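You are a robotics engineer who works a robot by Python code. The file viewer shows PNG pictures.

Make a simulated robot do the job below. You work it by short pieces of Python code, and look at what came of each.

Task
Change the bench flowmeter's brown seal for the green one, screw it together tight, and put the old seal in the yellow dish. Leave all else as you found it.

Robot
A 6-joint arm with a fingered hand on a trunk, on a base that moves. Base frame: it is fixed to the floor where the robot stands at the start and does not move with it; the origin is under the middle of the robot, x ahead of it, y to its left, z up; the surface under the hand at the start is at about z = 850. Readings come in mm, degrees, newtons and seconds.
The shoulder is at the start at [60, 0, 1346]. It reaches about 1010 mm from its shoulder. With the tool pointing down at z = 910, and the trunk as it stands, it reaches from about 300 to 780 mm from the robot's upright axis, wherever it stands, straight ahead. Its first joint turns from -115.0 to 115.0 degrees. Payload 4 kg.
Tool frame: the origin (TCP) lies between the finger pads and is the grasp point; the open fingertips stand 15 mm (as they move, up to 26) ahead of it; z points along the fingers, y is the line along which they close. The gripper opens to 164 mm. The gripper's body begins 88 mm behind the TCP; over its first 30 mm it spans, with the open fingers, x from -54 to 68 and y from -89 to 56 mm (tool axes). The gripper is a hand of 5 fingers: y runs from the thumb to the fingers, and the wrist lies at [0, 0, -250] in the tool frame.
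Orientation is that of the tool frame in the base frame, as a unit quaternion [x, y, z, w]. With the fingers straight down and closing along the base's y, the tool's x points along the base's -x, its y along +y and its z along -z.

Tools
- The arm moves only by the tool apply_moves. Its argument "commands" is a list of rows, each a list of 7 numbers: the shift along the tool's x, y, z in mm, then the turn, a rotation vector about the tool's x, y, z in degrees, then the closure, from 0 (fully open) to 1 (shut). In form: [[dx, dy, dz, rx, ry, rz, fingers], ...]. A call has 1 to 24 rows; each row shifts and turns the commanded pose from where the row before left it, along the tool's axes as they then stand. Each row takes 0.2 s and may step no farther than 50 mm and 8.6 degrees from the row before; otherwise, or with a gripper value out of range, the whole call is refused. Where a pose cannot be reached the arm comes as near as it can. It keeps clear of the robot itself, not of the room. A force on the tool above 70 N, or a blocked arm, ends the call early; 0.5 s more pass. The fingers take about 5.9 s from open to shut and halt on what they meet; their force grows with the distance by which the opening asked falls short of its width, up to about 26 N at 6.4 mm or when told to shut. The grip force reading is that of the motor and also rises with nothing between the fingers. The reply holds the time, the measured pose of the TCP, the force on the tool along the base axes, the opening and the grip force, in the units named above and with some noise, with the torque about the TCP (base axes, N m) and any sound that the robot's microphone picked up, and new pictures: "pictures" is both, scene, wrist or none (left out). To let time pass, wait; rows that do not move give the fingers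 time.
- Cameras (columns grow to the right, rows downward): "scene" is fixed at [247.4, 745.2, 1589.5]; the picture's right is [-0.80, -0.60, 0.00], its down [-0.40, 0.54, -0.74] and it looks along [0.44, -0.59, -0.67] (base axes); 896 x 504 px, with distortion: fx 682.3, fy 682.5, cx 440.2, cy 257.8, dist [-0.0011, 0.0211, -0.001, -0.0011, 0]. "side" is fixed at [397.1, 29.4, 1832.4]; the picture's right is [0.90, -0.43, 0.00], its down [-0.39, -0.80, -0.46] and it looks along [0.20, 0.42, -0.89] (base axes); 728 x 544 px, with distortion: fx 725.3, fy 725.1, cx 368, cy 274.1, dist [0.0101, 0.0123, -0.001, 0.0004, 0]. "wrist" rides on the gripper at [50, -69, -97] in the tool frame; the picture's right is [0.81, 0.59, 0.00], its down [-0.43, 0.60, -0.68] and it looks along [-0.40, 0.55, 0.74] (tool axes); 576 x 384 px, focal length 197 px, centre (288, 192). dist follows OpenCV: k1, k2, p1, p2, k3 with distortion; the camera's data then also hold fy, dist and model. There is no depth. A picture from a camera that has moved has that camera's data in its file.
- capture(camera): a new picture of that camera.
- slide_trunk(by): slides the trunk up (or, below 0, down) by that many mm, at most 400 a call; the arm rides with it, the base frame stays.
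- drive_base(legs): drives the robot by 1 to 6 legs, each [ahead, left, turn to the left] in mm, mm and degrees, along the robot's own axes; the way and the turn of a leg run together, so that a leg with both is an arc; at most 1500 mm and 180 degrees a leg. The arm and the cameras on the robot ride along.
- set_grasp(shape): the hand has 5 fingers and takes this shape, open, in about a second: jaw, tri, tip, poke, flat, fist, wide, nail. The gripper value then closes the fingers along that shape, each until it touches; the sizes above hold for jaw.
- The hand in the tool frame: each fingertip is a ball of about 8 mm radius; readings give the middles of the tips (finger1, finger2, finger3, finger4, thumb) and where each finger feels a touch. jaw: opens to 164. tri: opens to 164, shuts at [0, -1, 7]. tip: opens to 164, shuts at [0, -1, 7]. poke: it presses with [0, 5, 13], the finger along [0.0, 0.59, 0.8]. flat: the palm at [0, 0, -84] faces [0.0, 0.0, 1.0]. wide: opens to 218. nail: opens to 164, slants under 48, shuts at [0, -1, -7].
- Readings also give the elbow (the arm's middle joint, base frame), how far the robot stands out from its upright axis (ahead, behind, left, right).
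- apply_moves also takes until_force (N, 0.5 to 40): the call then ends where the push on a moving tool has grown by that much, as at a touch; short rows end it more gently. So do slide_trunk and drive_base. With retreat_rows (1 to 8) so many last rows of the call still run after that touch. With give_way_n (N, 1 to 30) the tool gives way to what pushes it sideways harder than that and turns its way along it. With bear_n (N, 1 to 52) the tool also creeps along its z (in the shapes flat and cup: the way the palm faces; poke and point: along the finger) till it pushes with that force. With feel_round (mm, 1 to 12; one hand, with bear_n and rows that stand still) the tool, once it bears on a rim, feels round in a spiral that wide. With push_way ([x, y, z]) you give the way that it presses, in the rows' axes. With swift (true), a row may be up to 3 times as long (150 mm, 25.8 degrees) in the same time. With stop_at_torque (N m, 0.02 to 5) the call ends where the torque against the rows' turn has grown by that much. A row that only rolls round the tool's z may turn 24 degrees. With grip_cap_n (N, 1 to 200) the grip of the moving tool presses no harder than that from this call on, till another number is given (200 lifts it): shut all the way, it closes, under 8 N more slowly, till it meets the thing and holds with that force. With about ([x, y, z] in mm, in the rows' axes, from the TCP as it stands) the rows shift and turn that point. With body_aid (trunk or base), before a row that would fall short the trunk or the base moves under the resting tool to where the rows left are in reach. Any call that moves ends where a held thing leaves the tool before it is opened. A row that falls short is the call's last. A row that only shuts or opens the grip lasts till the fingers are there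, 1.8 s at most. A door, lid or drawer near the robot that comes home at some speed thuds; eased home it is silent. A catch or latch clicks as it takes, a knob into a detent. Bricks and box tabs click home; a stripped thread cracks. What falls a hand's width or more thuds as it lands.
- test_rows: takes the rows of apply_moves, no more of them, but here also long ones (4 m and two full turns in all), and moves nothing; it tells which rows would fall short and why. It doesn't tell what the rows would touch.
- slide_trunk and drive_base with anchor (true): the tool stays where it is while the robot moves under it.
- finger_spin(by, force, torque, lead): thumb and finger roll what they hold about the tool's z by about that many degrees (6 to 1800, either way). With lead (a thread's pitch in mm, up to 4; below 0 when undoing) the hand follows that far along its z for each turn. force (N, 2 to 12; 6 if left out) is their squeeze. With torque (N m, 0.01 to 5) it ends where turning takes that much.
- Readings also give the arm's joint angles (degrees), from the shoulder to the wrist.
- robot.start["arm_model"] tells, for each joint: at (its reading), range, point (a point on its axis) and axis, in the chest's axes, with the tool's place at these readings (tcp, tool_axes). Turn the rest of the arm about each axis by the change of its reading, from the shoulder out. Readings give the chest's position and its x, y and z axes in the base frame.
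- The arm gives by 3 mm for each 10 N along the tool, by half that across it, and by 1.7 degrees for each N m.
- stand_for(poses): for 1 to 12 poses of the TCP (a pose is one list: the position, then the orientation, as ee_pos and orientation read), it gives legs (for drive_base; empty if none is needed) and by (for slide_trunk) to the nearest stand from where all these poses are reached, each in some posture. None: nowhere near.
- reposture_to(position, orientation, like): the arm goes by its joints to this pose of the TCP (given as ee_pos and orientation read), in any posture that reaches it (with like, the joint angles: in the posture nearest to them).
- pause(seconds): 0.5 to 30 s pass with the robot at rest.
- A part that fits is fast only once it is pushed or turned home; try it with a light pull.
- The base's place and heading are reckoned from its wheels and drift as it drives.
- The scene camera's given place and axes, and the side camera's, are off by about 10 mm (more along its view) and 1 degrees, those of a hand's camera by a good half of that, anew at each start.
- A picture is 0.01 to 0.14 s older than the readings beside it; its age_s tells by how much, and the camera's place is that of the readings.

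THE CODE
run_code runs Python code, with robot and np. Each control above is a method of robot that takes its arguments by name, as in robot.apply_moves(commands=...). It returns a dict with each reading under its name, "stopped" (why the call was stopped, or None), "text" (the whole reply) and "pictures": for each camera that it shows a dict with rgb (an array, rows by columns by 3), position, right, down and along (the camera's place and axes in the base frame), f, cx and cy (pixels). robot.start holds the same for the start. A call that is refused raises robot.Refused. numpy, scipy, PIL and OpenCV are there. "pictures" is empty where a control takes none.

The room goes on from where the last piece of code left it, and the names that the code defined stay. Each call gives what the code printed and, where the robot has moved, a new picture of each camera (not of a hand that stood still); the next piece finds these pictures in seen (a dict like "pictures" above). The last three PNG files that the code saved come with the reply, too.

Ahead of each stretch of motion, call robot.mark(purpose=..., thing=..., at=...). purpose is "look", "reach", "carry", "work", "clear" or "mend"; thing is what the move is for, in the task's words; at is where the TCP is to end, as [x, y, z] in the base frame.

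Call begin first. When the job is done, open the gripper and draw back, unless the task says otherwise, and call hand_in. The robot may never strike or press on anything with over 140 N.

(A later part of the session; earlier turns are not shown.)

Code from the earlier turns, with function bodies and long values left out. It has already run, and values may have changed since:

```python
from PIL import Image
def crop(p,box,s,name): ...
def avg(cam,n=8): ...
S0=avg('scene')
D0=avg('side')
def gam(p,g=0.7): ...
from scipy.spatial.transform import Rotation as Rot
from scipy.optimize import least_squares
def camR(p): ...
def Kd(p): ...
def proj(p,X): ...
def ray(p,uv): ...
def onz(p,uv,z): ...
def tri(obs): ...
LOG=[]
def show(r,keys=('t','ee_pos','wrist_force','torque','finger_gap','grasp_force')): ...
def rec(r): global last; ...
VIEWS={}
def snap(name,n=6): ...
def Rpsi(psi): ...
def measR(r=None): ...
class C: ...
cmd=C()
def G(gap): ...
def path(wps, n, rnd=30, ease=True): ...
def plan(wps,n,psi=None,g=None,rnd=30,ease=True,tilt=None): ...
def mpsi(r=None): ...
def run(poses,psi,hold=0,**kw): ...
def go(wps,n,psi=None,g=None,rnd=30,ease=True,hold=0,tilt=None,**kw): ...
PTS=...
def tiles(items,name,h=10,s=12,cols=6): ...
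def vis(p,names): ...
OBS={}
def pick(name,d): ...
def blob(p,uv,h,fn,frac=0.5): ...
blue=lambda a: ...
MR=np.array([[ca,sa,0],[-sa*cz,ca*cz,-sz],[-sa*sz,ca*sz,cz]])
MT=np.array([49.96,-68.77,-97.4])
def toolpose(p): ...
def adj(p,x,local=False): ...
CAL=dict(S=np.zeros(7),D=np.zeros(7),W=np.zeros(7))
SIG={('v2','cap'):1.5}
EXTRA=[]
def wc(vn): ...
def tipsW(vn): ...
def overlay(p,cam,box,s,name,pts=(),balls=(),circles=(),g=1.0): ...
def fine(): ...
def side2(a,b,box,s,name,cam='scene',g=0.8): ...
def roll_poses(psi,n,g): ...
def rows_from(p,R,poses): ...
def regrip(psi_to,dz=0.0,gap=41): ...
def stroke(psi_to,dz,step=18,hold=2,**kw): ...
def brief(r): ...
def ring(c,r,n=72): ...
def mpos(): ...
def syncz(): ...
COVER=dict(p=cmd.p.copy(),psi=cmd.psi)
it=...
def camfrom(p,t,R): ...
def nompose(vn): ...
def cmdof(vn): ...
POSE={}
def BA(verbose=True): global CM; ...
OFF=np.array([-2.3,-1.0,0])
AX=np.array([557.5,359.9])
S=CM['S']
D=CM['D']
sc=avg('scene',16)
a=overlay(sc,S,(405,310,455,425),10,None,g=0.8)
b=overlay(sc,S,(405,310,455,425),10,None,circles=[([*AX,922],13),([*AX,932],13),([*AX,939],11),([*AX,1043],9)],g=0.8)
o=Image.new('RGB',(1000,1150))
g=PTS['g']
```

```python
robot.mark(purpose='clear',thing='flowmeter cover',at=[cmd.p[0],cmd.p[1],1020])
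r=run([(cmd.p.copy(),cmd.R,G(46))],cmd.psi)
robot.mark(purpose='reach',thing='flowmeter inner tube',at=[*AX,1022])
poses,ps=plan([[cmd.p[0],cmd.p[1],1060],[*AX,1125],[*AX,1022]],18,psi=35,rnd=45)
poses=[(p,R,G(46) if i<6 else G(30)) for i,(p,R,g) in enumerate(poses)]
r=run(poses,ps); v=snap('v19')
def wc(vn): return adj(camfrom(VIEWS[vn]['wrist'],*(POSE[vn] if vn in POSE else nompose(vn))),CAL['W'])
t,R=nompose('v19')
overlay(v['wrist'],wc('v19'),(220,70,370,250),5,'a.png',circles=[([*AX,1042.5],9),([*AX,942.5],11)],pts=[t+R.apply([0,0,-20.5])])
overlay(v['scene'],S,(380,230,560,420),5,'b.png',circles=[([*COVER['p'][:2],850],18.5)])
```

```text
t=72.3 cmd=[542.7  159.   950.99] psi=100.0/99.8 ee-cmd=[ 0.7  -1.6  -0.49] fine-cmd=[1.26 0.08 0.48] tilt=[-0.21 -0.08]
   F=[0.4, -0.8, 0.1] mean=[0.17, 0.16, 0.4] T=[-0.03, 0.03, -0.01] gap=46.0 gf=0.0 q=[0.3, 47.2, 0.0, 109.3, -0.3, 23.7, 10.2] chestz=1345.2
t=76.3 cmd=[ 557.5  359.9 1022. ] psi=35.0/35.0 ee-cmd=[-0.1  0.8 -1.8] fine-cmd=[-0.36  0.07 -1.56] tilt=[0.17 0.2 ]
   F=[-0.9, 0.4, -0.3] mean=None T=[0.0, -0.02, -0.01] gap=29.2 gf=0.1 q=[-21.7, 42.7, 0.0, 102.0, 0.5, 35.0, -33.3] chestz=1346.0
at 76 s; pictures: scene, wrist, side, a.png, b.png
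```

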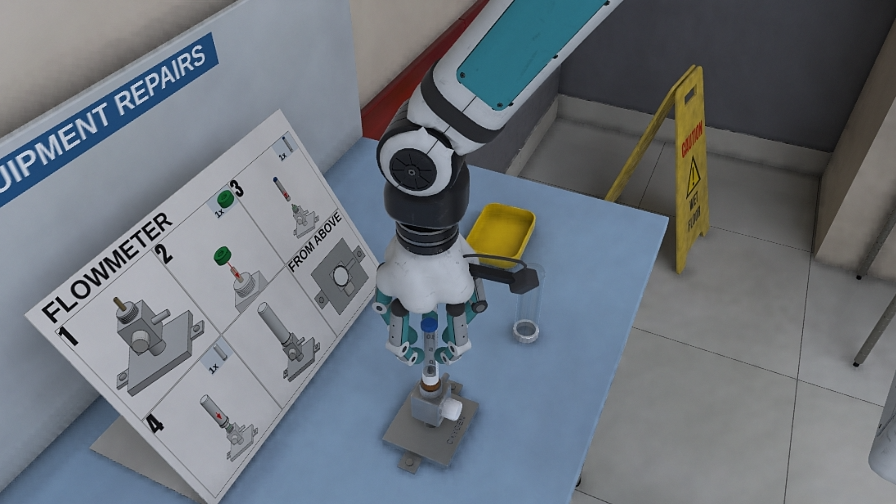

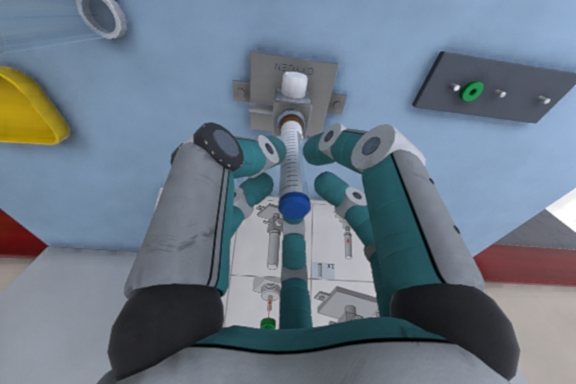

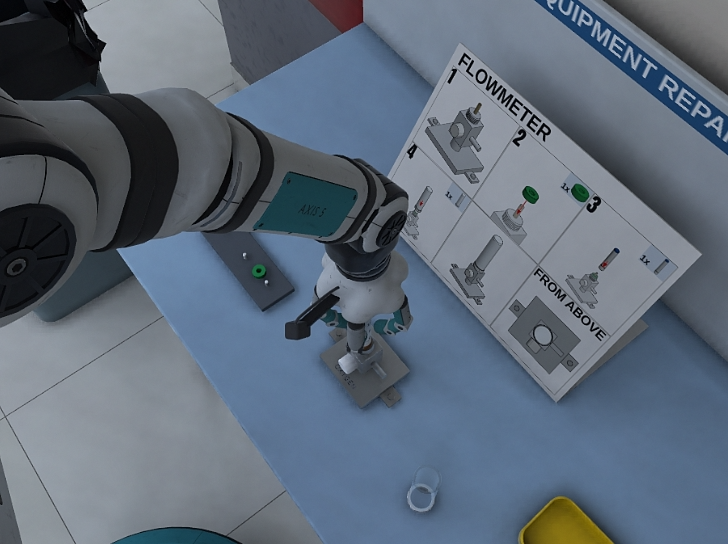

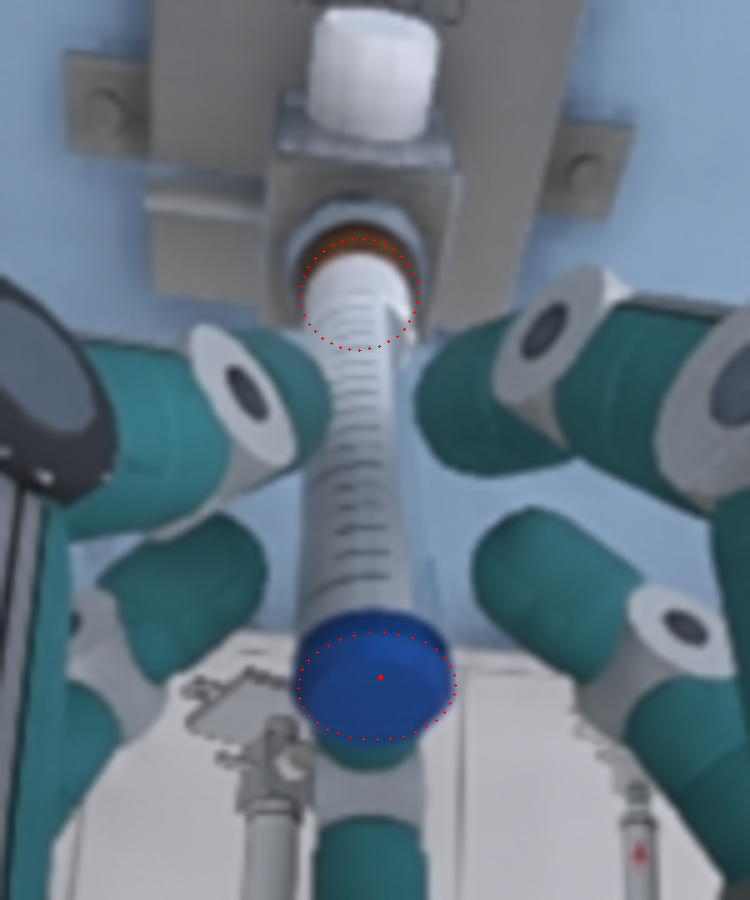

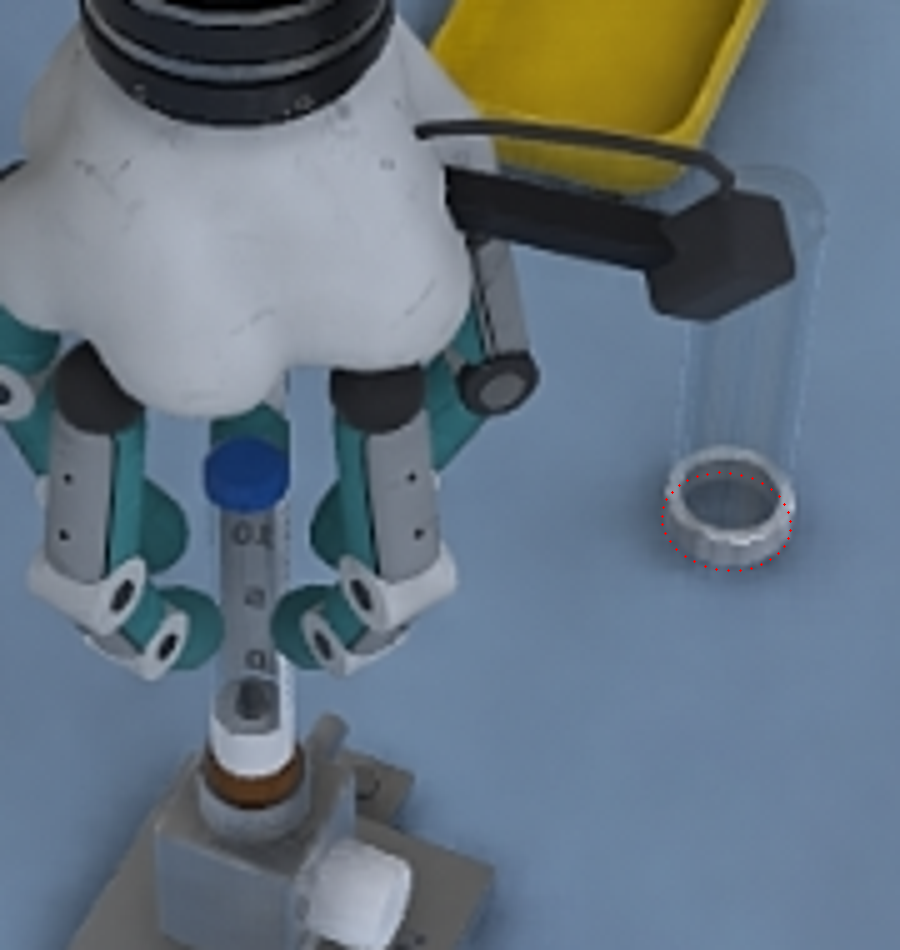

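```python
r=run([(cmd.p.copy(),cmd.R,1.0)]*2,cmd.psi,grip_cap_n=14); print(r.get('touch')); v=snap('v20'); TUBE=dict(p=cmd.p.copy(),psi=cmd.psi)
robot.mark(purpose='carry',thing='flowmeter inner tube',at=[454.6,655.6,938])
r=go([cmd.p+[0,0,26]],6,ease=False,until_force=10); v=snap('v21')
side2('v20','v21',(395,300,475,425),7,'b.png'); side2('v20','v21',(240,60,350,250),5,'a.png','wrist')
```

```text
t=77.9 cmd=[ 557.5  359.9 1022. ] psi=35.0/35.0 ee-cmd=[ 0.1  1.2 -1.5] fine-cmd=[-0.16  0.48 -1.21] tilt=[0.22 0.18]
   F=[0.1, 0.3, -0.1] mean=[0.07, 0.02, 0.31] T=[0.02, 0.02, 0.0] gap=12.2 gf=14.1 q=[-21.7, 42.6, 0.0, 102.0, 0.4, 35.0, -33.2] chestz=1346.0
[[7.9, -2.9, 6.6], [4.7, 7.3, 6.2], [-6.8, 7.0, 6.3], [-8.2, -2.0, 5.3], [0.2, -8.8, 5.6]]
t=79.4 cmd=[ 557.5  359.9 1048. ] psi=35.0/35.0 ee-cmd=[ 0.4 -0.5 -1.1] fine-cmd=[-1.39  0.28 -2.14] tilt=[0.2  0.36]
   F=[0.5, 0.1, 0.8] mean=None T=[-0.01, 0.02, 0.02] gap=12.3 gf=13.7 q=[-21.7, 39.5, 0.0, 102.6, 0.4, 37.4, -33.2] chestz=1346.0
at 79 s; pictures: scene, wrist, side, b.png, a.png
```

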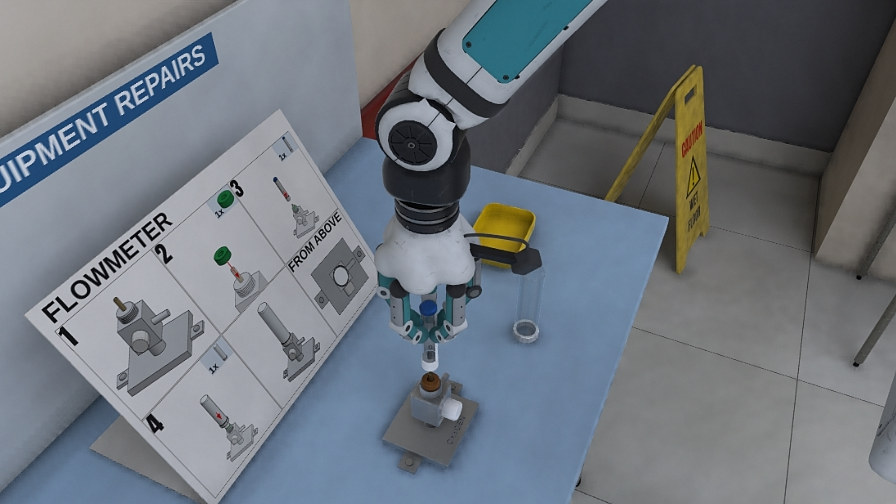

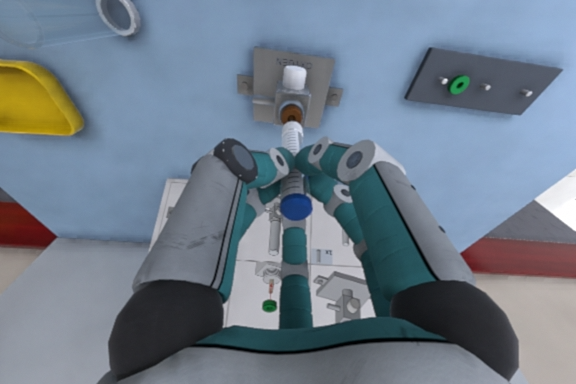

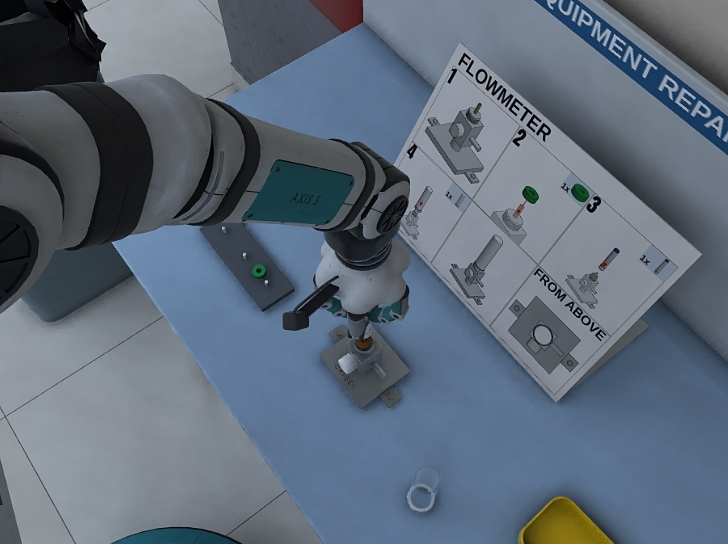

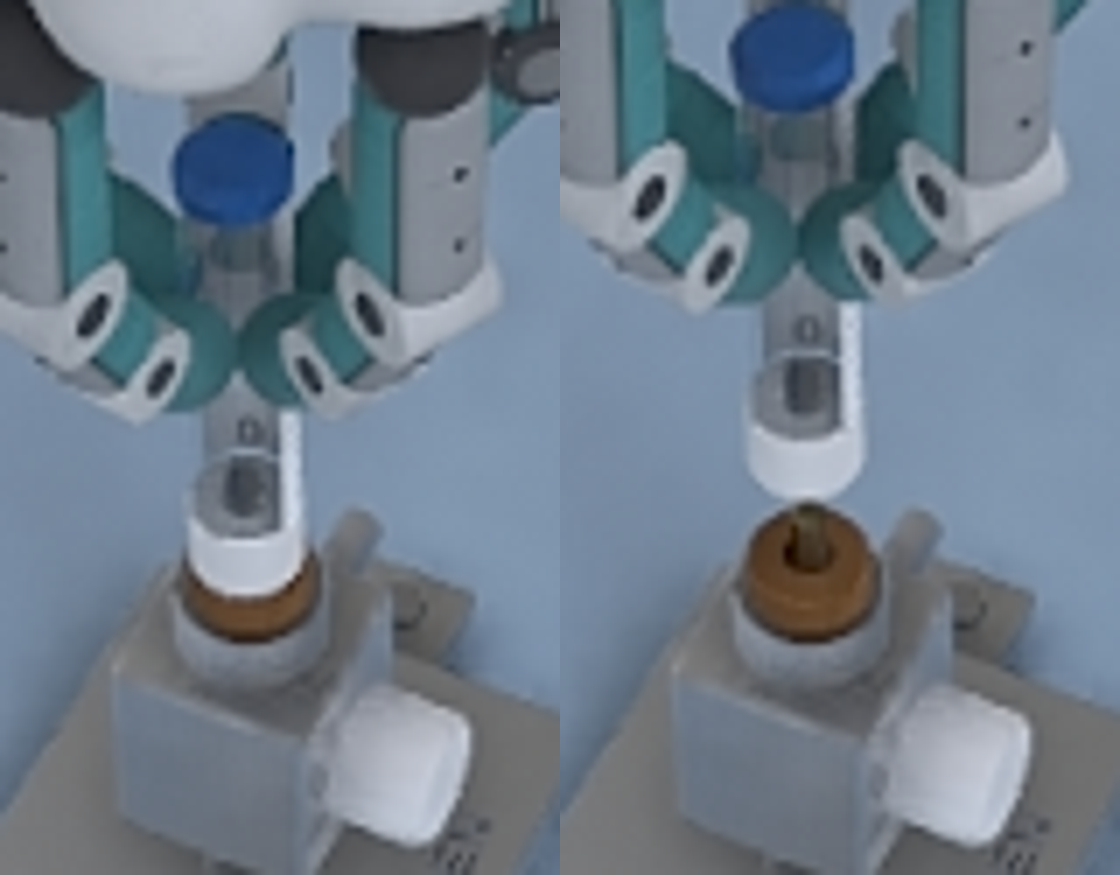

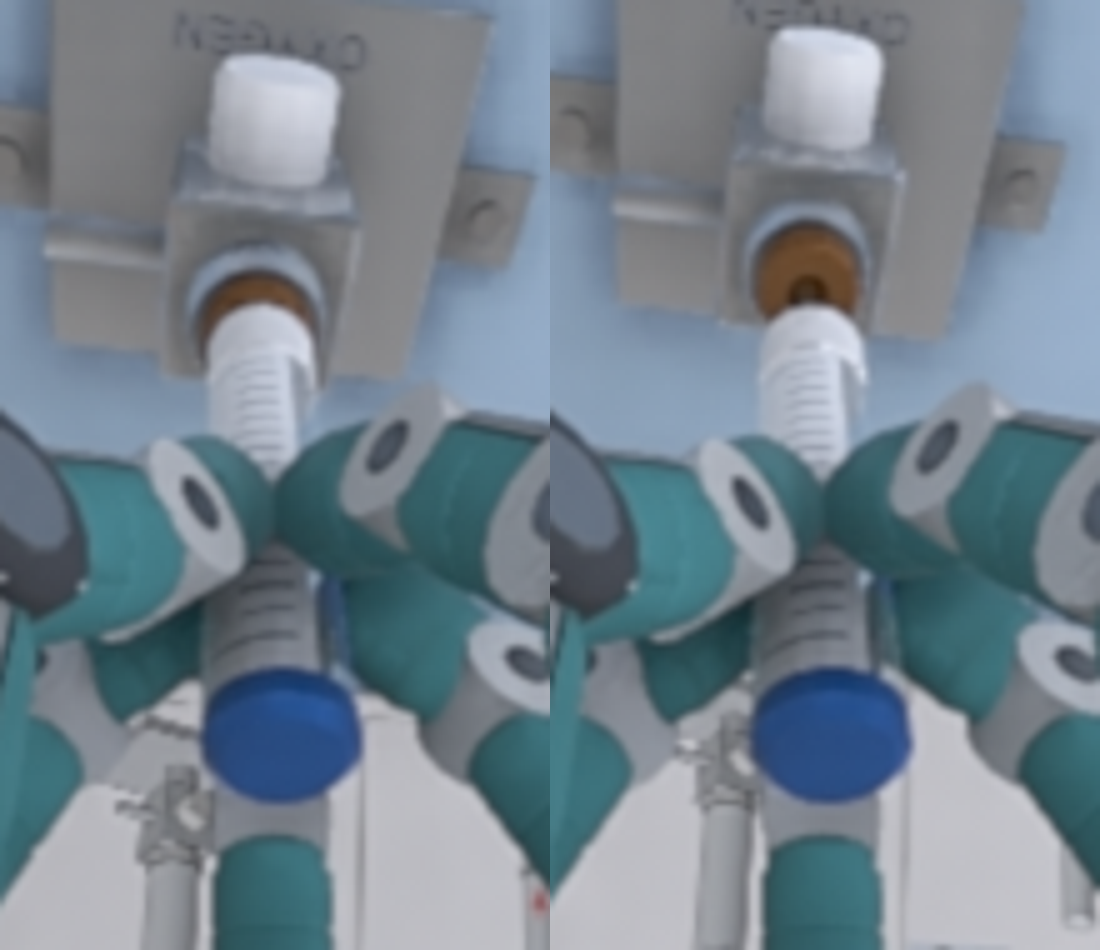

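```python
P1=PTS['p1'].copy()
r=go([[*AX,1065],[P1[0],P1[1],1040],[P1[0],P1[1],957]],15,rnd=50); v=snap('v22')
it=[]
for vn,ns in dict(v20=['A','B','r1','r2','r3','r4','p1','p2','p3','g'],v21=['A','B','C','D','r1','r2','r3','r4','p1','p2','p3','g','k2'],v22=['r1','r2','r3','r4','p2','p3','g','A','B','C','k1']).items():
    p=wc(vn); it+=[(vn+':'+n,p,uv) for n,uv in vis(p,ns)]
tiles(it,'a.png')
overlay(v['side'],D,(180,170,290,290),8,'b.png',pts=[P1,[P1[0],P1[1],859.5]],circles=[([P1[0],P1[1],877.5],9.5)],g=0.7)
```

```text
t=82.9 cmd=[454.63 655.56 957.  ] psi=35.0/35.0 ee-cmd=[0.87 1.14 1.2 ] fine-cmd=[ 0.1  -0.31  1.89] tilt=[0.26 0.26]
   F=[-0.1, 0.0, 0.1] mean=None T=[0.01, 0.04, -0.01] gap=12.3 gf=14.0 q=[-51.2, 61.4, 0.0, 75.8, 0.1, 42.3, -3.4] chestz=1345.4
at 83 s; pictures: scene, wrist, side, a.png, b.png
```

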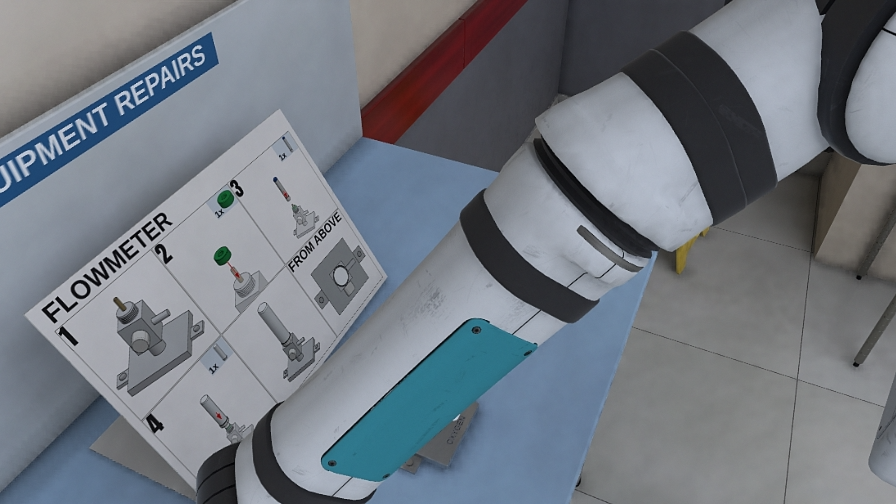

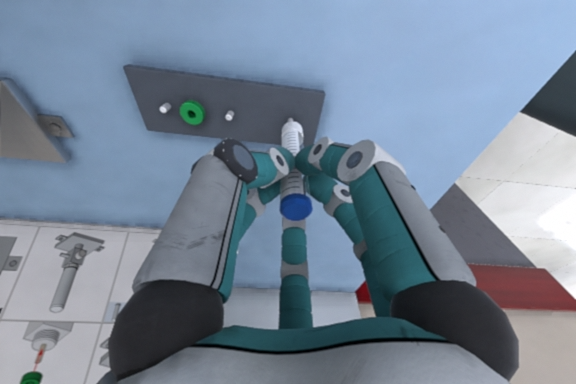

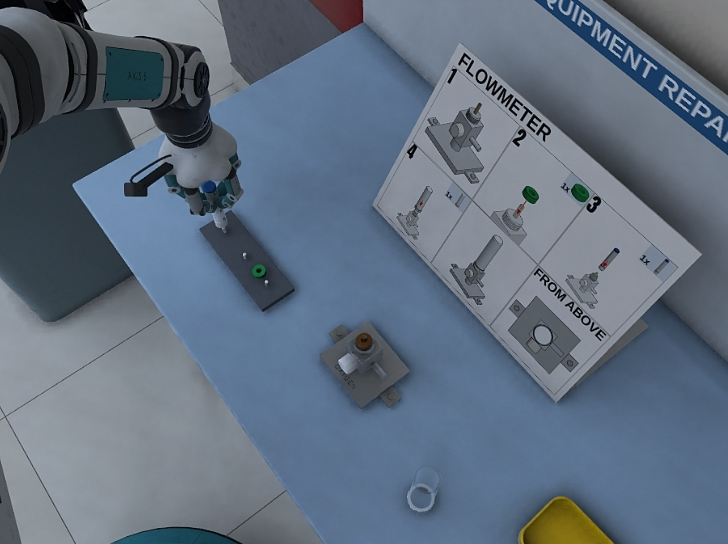

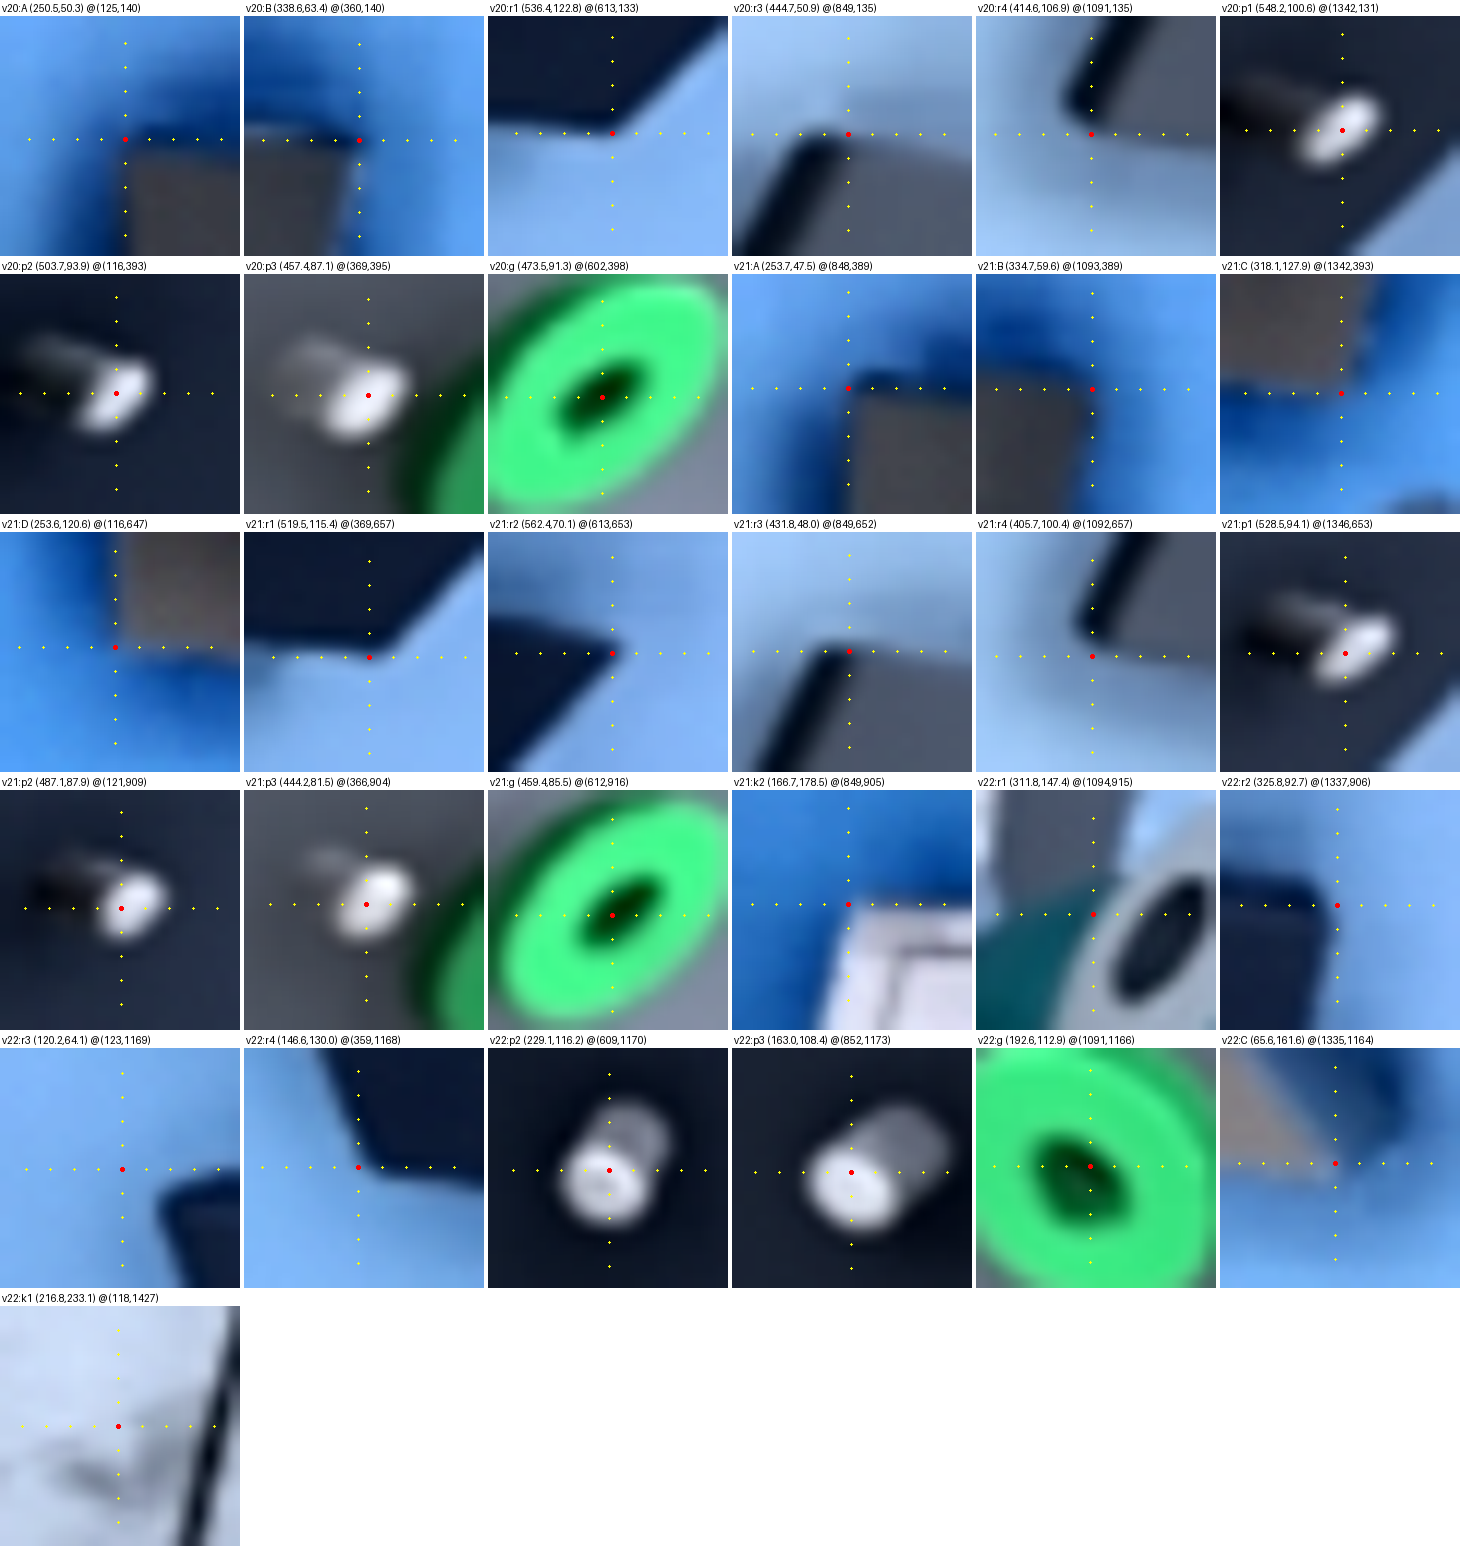

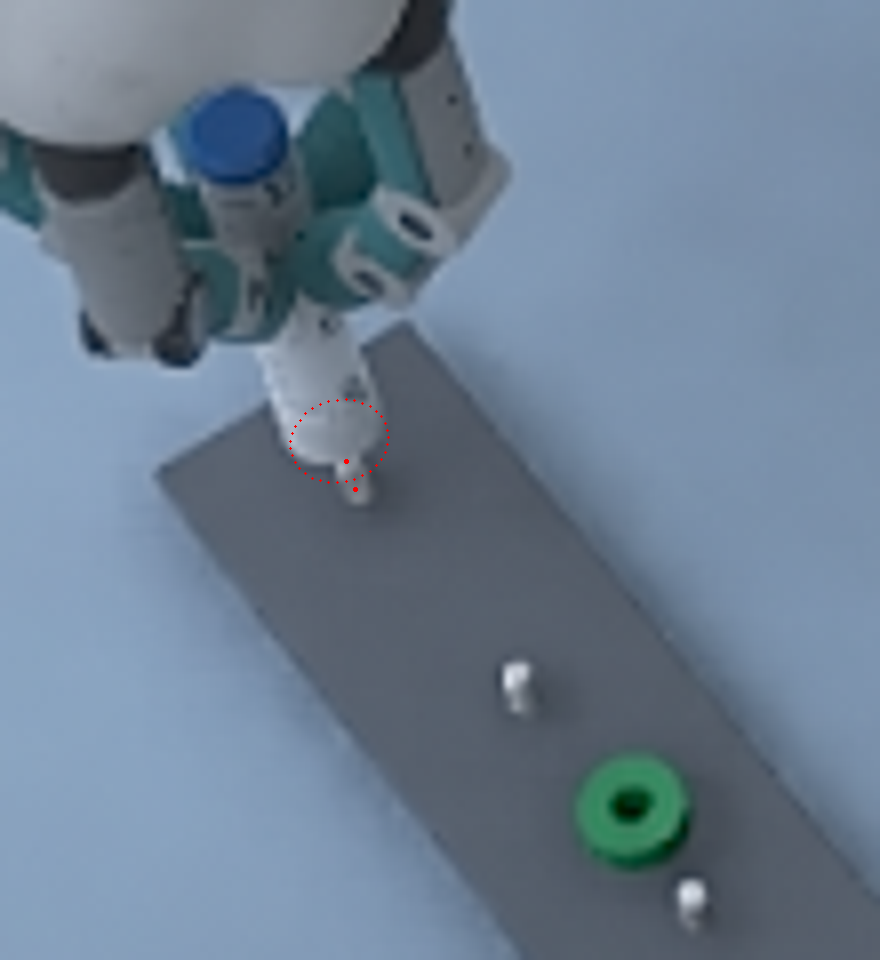

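```python
pick('a.png',{'v20:A':(125,149),'v20:B':(357,141),'v20:r1':(612,137),'v20:r3':(850,142),'v20:r4':(1095,134),'v20:p1':(1339,131),'v20:p2':(114,396),'v20:p3':(365,401),'v20:g':(602,398),
'v21:A':(851,393),'v21:B':(1093,380),'v21:C':(1341,390),'v21:D':(118,651),'v21:r1':(378,657),'v21:r2':(626,645),'v21:r3':(858,652),'v21:r4':(1103,650),'v21:p1':(1354,651),'v21:p2':(133,906),'v21:p3':(373,901),'v21:g':(621,912),'v21:k2':(845,902),
'v22:r2':(1332,901),'v22:r3':(156,1207),'v22:r4':(367,1175),'v22:p2':(605,1184),'v22:p3':(853,1187),'v22:g':(1080,1182),'v22:C':(1335,1185)})
BA(False)
for k in ['p1','p2','p3','g','r1','cap']: print(k,PTS[k])
print(np.mean([PTS[k] for k in 'ABCD'],0),CAL['W'])
S=CM['S'];D=CM['D']
for vn in ['v20','v21','v22']: print(vn,POSE[vn][0],POSE[vn][0]-cmdof(vn)[0],POSE[vn][1].apply([0,0,1])*57.3)
t,R=POSE['v20']; AX=(np.mean([PTS[k] for k in 'ABCD'],0)[:2]*2+PTS['cap'][:2])/3; foot=R.inv().apply(np.r_[AX,942.5]-t); print('foot in tool',foot)
t,R=POSE['v22']; F=t+R.apply(foot); P1=PTS['p1'].copy(); print('foot now',F,F-P1)
cap=R.apply(POSE['v20'][1].inv().apply(np.r_[AX,1042.5]-POSE['v20'][0]))+t
overlay(v['side'],D,(195,175,245,245),16,'b.png',pts=[P1,[P1[0],P1[1],859.5]],circles=[(F,9.5),(cap,9)],g=0.7)
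a=overlay(v['wrist'],wc('v22'),(270,105,315,155),14,None,circles=[(F,9.5),([P1[0],P1[1],PTS['r1'][2]],2.75)],g=1)
b=overlay(VIEWS['v20']['wrist'],wc('v20'),(270,105,315,155),14,None,circles=[([*AX,942.5],9.5),([*AX,935],13)],g=1)
def hcat(ims,name):
    o=Image.new('RGB',(sum(i.width for i in ims),max(i.height for i in ims)));x=0
    for i in ims: o.paste(i,(x,0));x+=i.width
    o.save(name)
hcat([a,b],'a.png')
```

```text
cost 83.28730403971474 223
{}
p1 [455.19 655.45 869.91]
p2 [467.38 596.43 869.92]
p3 [479.62 537.65 869.91]
g [476.79 562.12 867.32]
r1 [478.21 688.27 859.25]
cap [ 557.36  360.24 1041.01]
[557.76 359.7  858.87] [-4.66  2.59  0.56  0.13 -0.05 -0.22  0.11]
v20 [ 557.28  360.68 1020.53] [-0.22  0.78 -1.47] [  0.19   0.16 -57.3 ]
v21 [ 557.4   359.72 1045.96] [-0.1  -0.18 -2.04] [  0.23   0.29 -57.3 ]
v22 [454.68 656.11 958.75] [0.05 0.55 1.75] [  0.11   0.29 -57.3 ]
foot in tool [-0.66 -0.79 78.03]
foot now [454.92 655.48 880.72] [-0.27  0.03 10.8 ]
at 83 s; pictures: b.png, a.png
```

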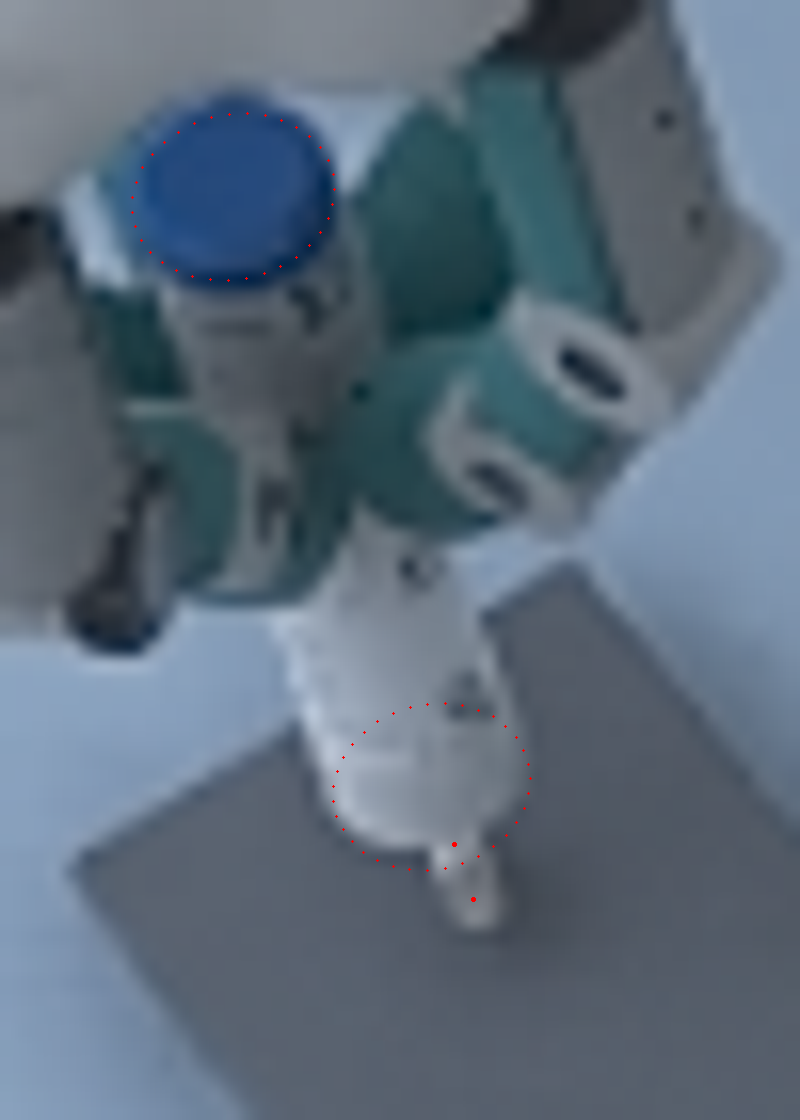

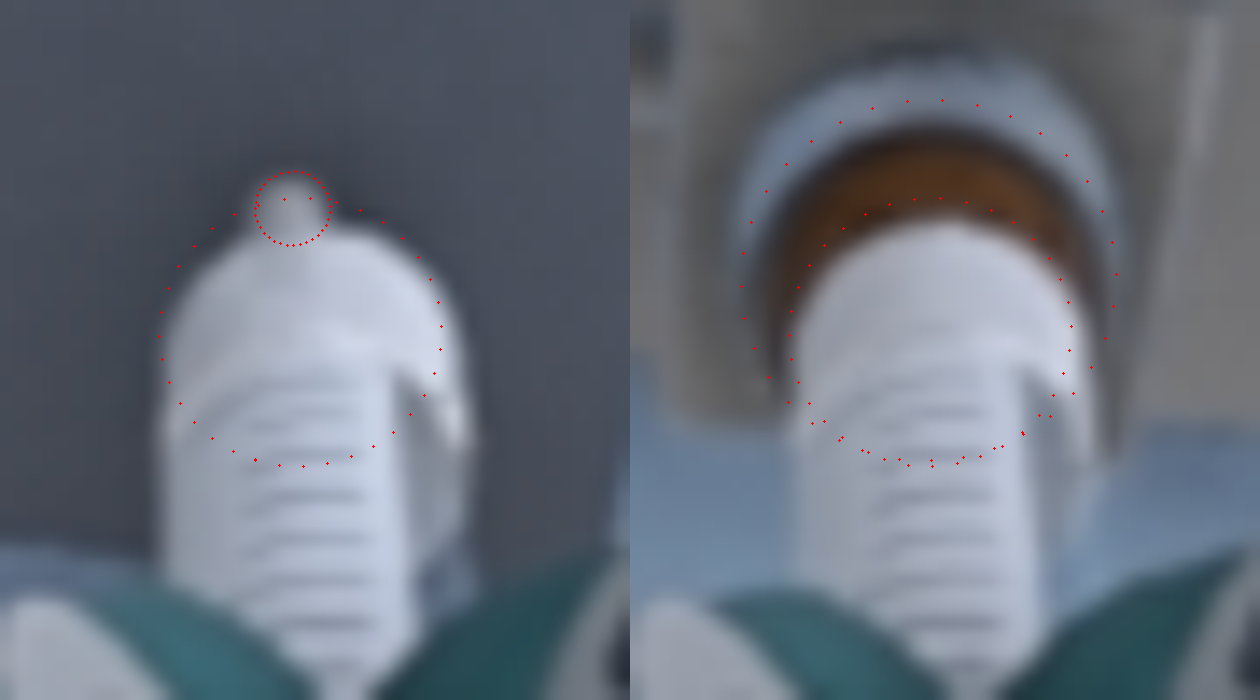

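```python
x,y=cmd.p[0]+0.4,cmd.p[1]-0.5
r=go([[x,y,951],[x,y,930]],12,ease=False,rnd=3,until_force=2.5)
if r['stopped']: syncz()
print(mpos()); v=snap('v23')
hcat([overlay(v['side'],D,(195,175,245,245),10,None,g=0.7,circles=[([P1[0],P1[1],859.3],9.5)]),overlay(v['wrist'],wc('v23'),(250,90,335,230),5,None,circles=[([P1[0],P1[1],859.3],9.5)])],'a.png')
```

```text
STOPPED: stopped in row 12: the force on the tool changed by as much as was asked; the commanded pose now lies on the row's line, as far along as the tool got
  >> stopped in row 12: the force on the tool changed by as much as was asked; the commanded pose now lies on the row's line, as far along as the tool got
t=85.9 cmd=[455.03 655.06 930.  ] psi=35.0/35.0 ee-cmd=[-1.03  0.84  5.2 ] fine-cmd=[-0.77 -0.08  3.62] tilt=[0.27 0.29]
   F=[0.6, 0.2, 1.3] mean=None T=[-0.03, -0.02, 0.02] gap=12.7 gf=14.0 q=[-51.2, 64.2, 0.0, 74.4, 0.1, 40.9, -3.4] chestz=1345.4
[454.13 655.44 934.41]
at 86 s; pictures: scene, wrist, side, a.png
```

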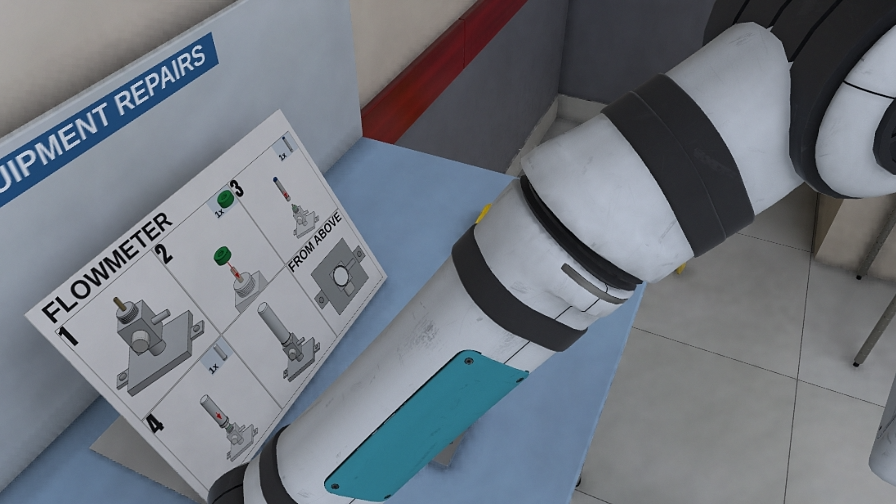

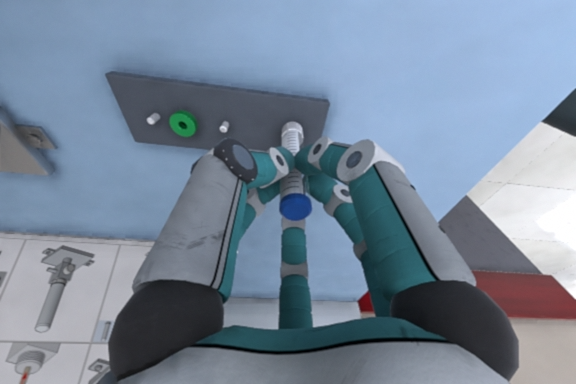

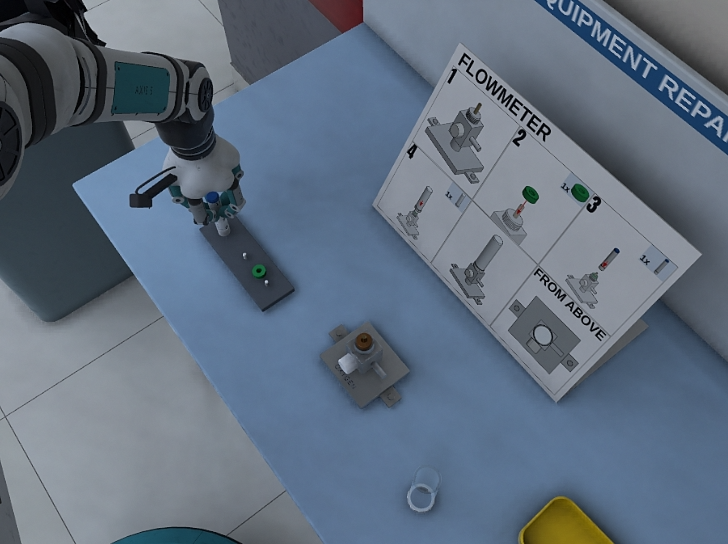

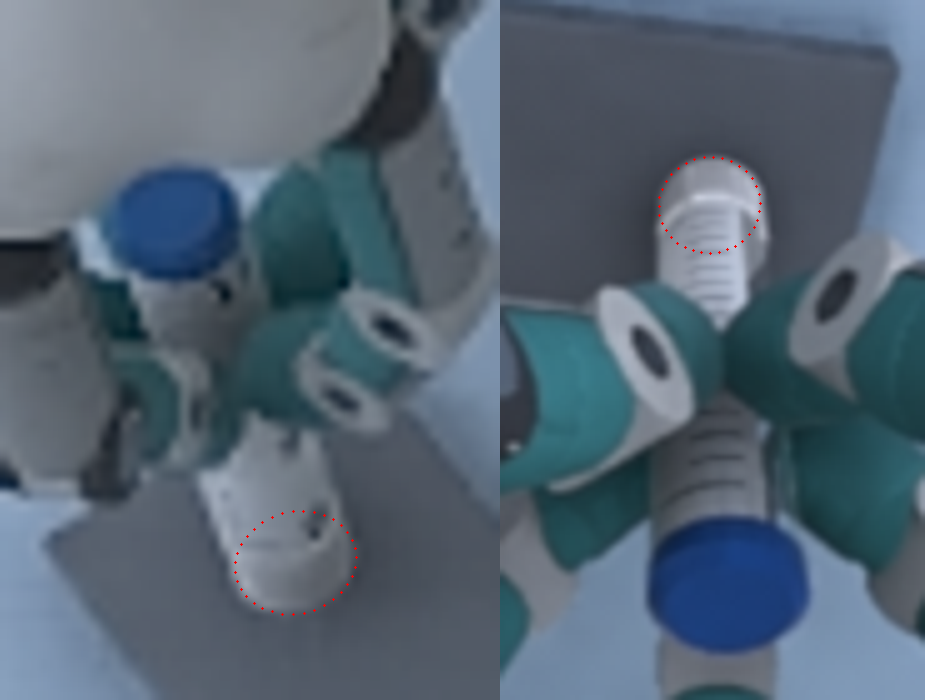

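```python
TUBE['park']=cmd.p.copy()
robot.mark(purpose='clear',thing='flowmeter inner tube',at=[462,635,1005])
poses,ps=plan([[cmd.p[0],cmd.p[1],995],[462,635,1005]],6,g=G(44),rnd=10)
r=run([(cmd.p.copy(),cmd.R,G(30))]+poses,ps)
robot.mark(purpose='reach',thing='brown seal',at=[*AX,942])
r=rec(robot.set_grasp(shape='nail')); cmd.g=0.; print(r['text']); brief(r); v=snap('v24')
```

```text
t=88.5 cmd=[ 462.  635. 1005.] psi=35.0/34.9 ee-cmd=[-0.5 -0.4 -1.5] fine-cmd=[ 2.02 -0.06  0.32] tilt=[0.3 0.4]
   F=[0.9, 0.4, -0.1] mean=None T=[0.0, -0.02, -0.01] gap=43.9 gf=0.0 q=[-49.4, 54.7, 0.0, 80.9, 0.2, 43.8, -5.3] chestz=1345.4
t: 89.4
ee_pos: [461.4, 634.6, 1003.2]
orientation: [0.3, 0.954, 0.002, 0.001]
wrist_force: [-0.1, 0.1, -1.5]
torque: [0.0, -0.01, 0.03]
finger_gap: 156.0
grasp_force: 0.1
shape: nail
fingertips: [[108.3, -35.7, -7.2], [52.0, 71.0, 7.2], [-51.6, 70.9, 7.4], [-107.5, -35.2, -6.9], [0.5, -88.8, 7.7]]
joint angles: [-49.4, 54.8, 0.0, 80.8, 0.1, 43.9, -5.2]
elbow: [260.3, 392.9, 1515.9]
trunk travel left (down, up): [-874.0, 116.0]
robot x, y, heading: [0.9, 155.6, 0.6]
stands out: [561.0, 308.0, 574.0, 308.0]
chest position: [1.9, 159.2, 1345.4]
chest axes: [[1.0, 0.0074, -0.0013], [-0.0074, 1.0, -0.0028], [0.0013, 0.0028, 1.0]]
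t=89.4 cmd=[ 462.  635. 1005.] psi=35.0/34.9 ee-cmd=[-0.6 -0.4 -1.8] fine-cmd=[ 2.   -0.1   0.06] tilt=[0.29 0.32]
   F=[-0.1, 0.1, -1.5] mean=None T=[0.0, -0.01, 0.03] gap=156.0 gf=0.1 q=[-49.4, 54.8, 0.0, 80.8, 0.1, 43.9, -5.2] chestz=1345.4
at 89 s; pictures: scene, wrist, side
```

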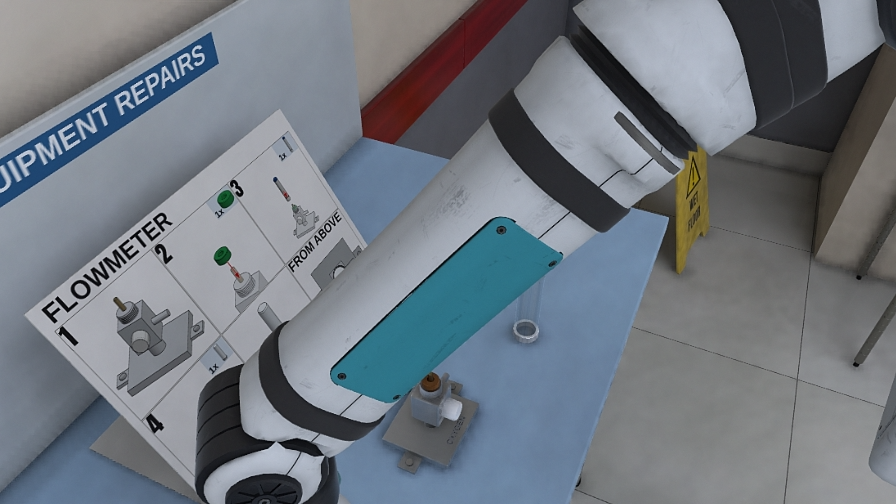

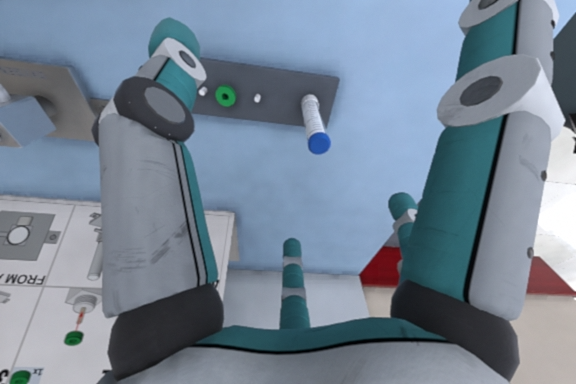

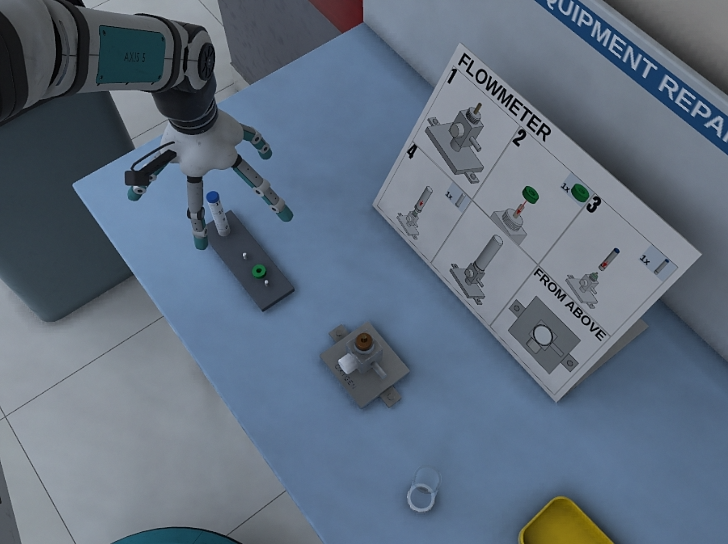

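```python
r=go([[*AX,1010],[*AX,966]],22,psi=30,g=G(36),rnd=40,tilt=[-0.15,0.15,0]); print(r['fingertips']); v=snap('v25')
B=[(x,8) for x in tipsW('v25')]
overlay(v['scene'],S,(330,270,540,450),5,'a.png',balls=B,circles=[([*AX,945.5],11)],g=0.8)
overlay(v['wrist'],wc('v25'),(170,70,410,290),4.5,'b.png',balls=B,circles=[([*AX,945.5],11)])
```

```text
t=94.3 cmd=[557.63 359.88 966.  ] psi=30.0/30.0 ee-cmd=[ 1.67  0.32 -1.4 ] fine-cmd=[ 0.9   0.42 -1.37] tilt=[-0.16  0.08]
   F=[-1.0, -0.8, 0.5] mean=None T=[0.02, 0.02, -0.01] gap=36.5 gf=0.0 q=[-21.7, 50.0, 0.0, 99.1, 0.3, 31.0, -38.1] chestz=1346.8
[[113.3, -37.6, -10.3], [14.8, 21.2, -6.7], [-15.0, 20.3, -7.8], [-112.6, -36.7, -11.5], [-0.1, -26.2, -9.0]]
at 94 s; pictures: scene, wrist, side, a.png, b.png
```

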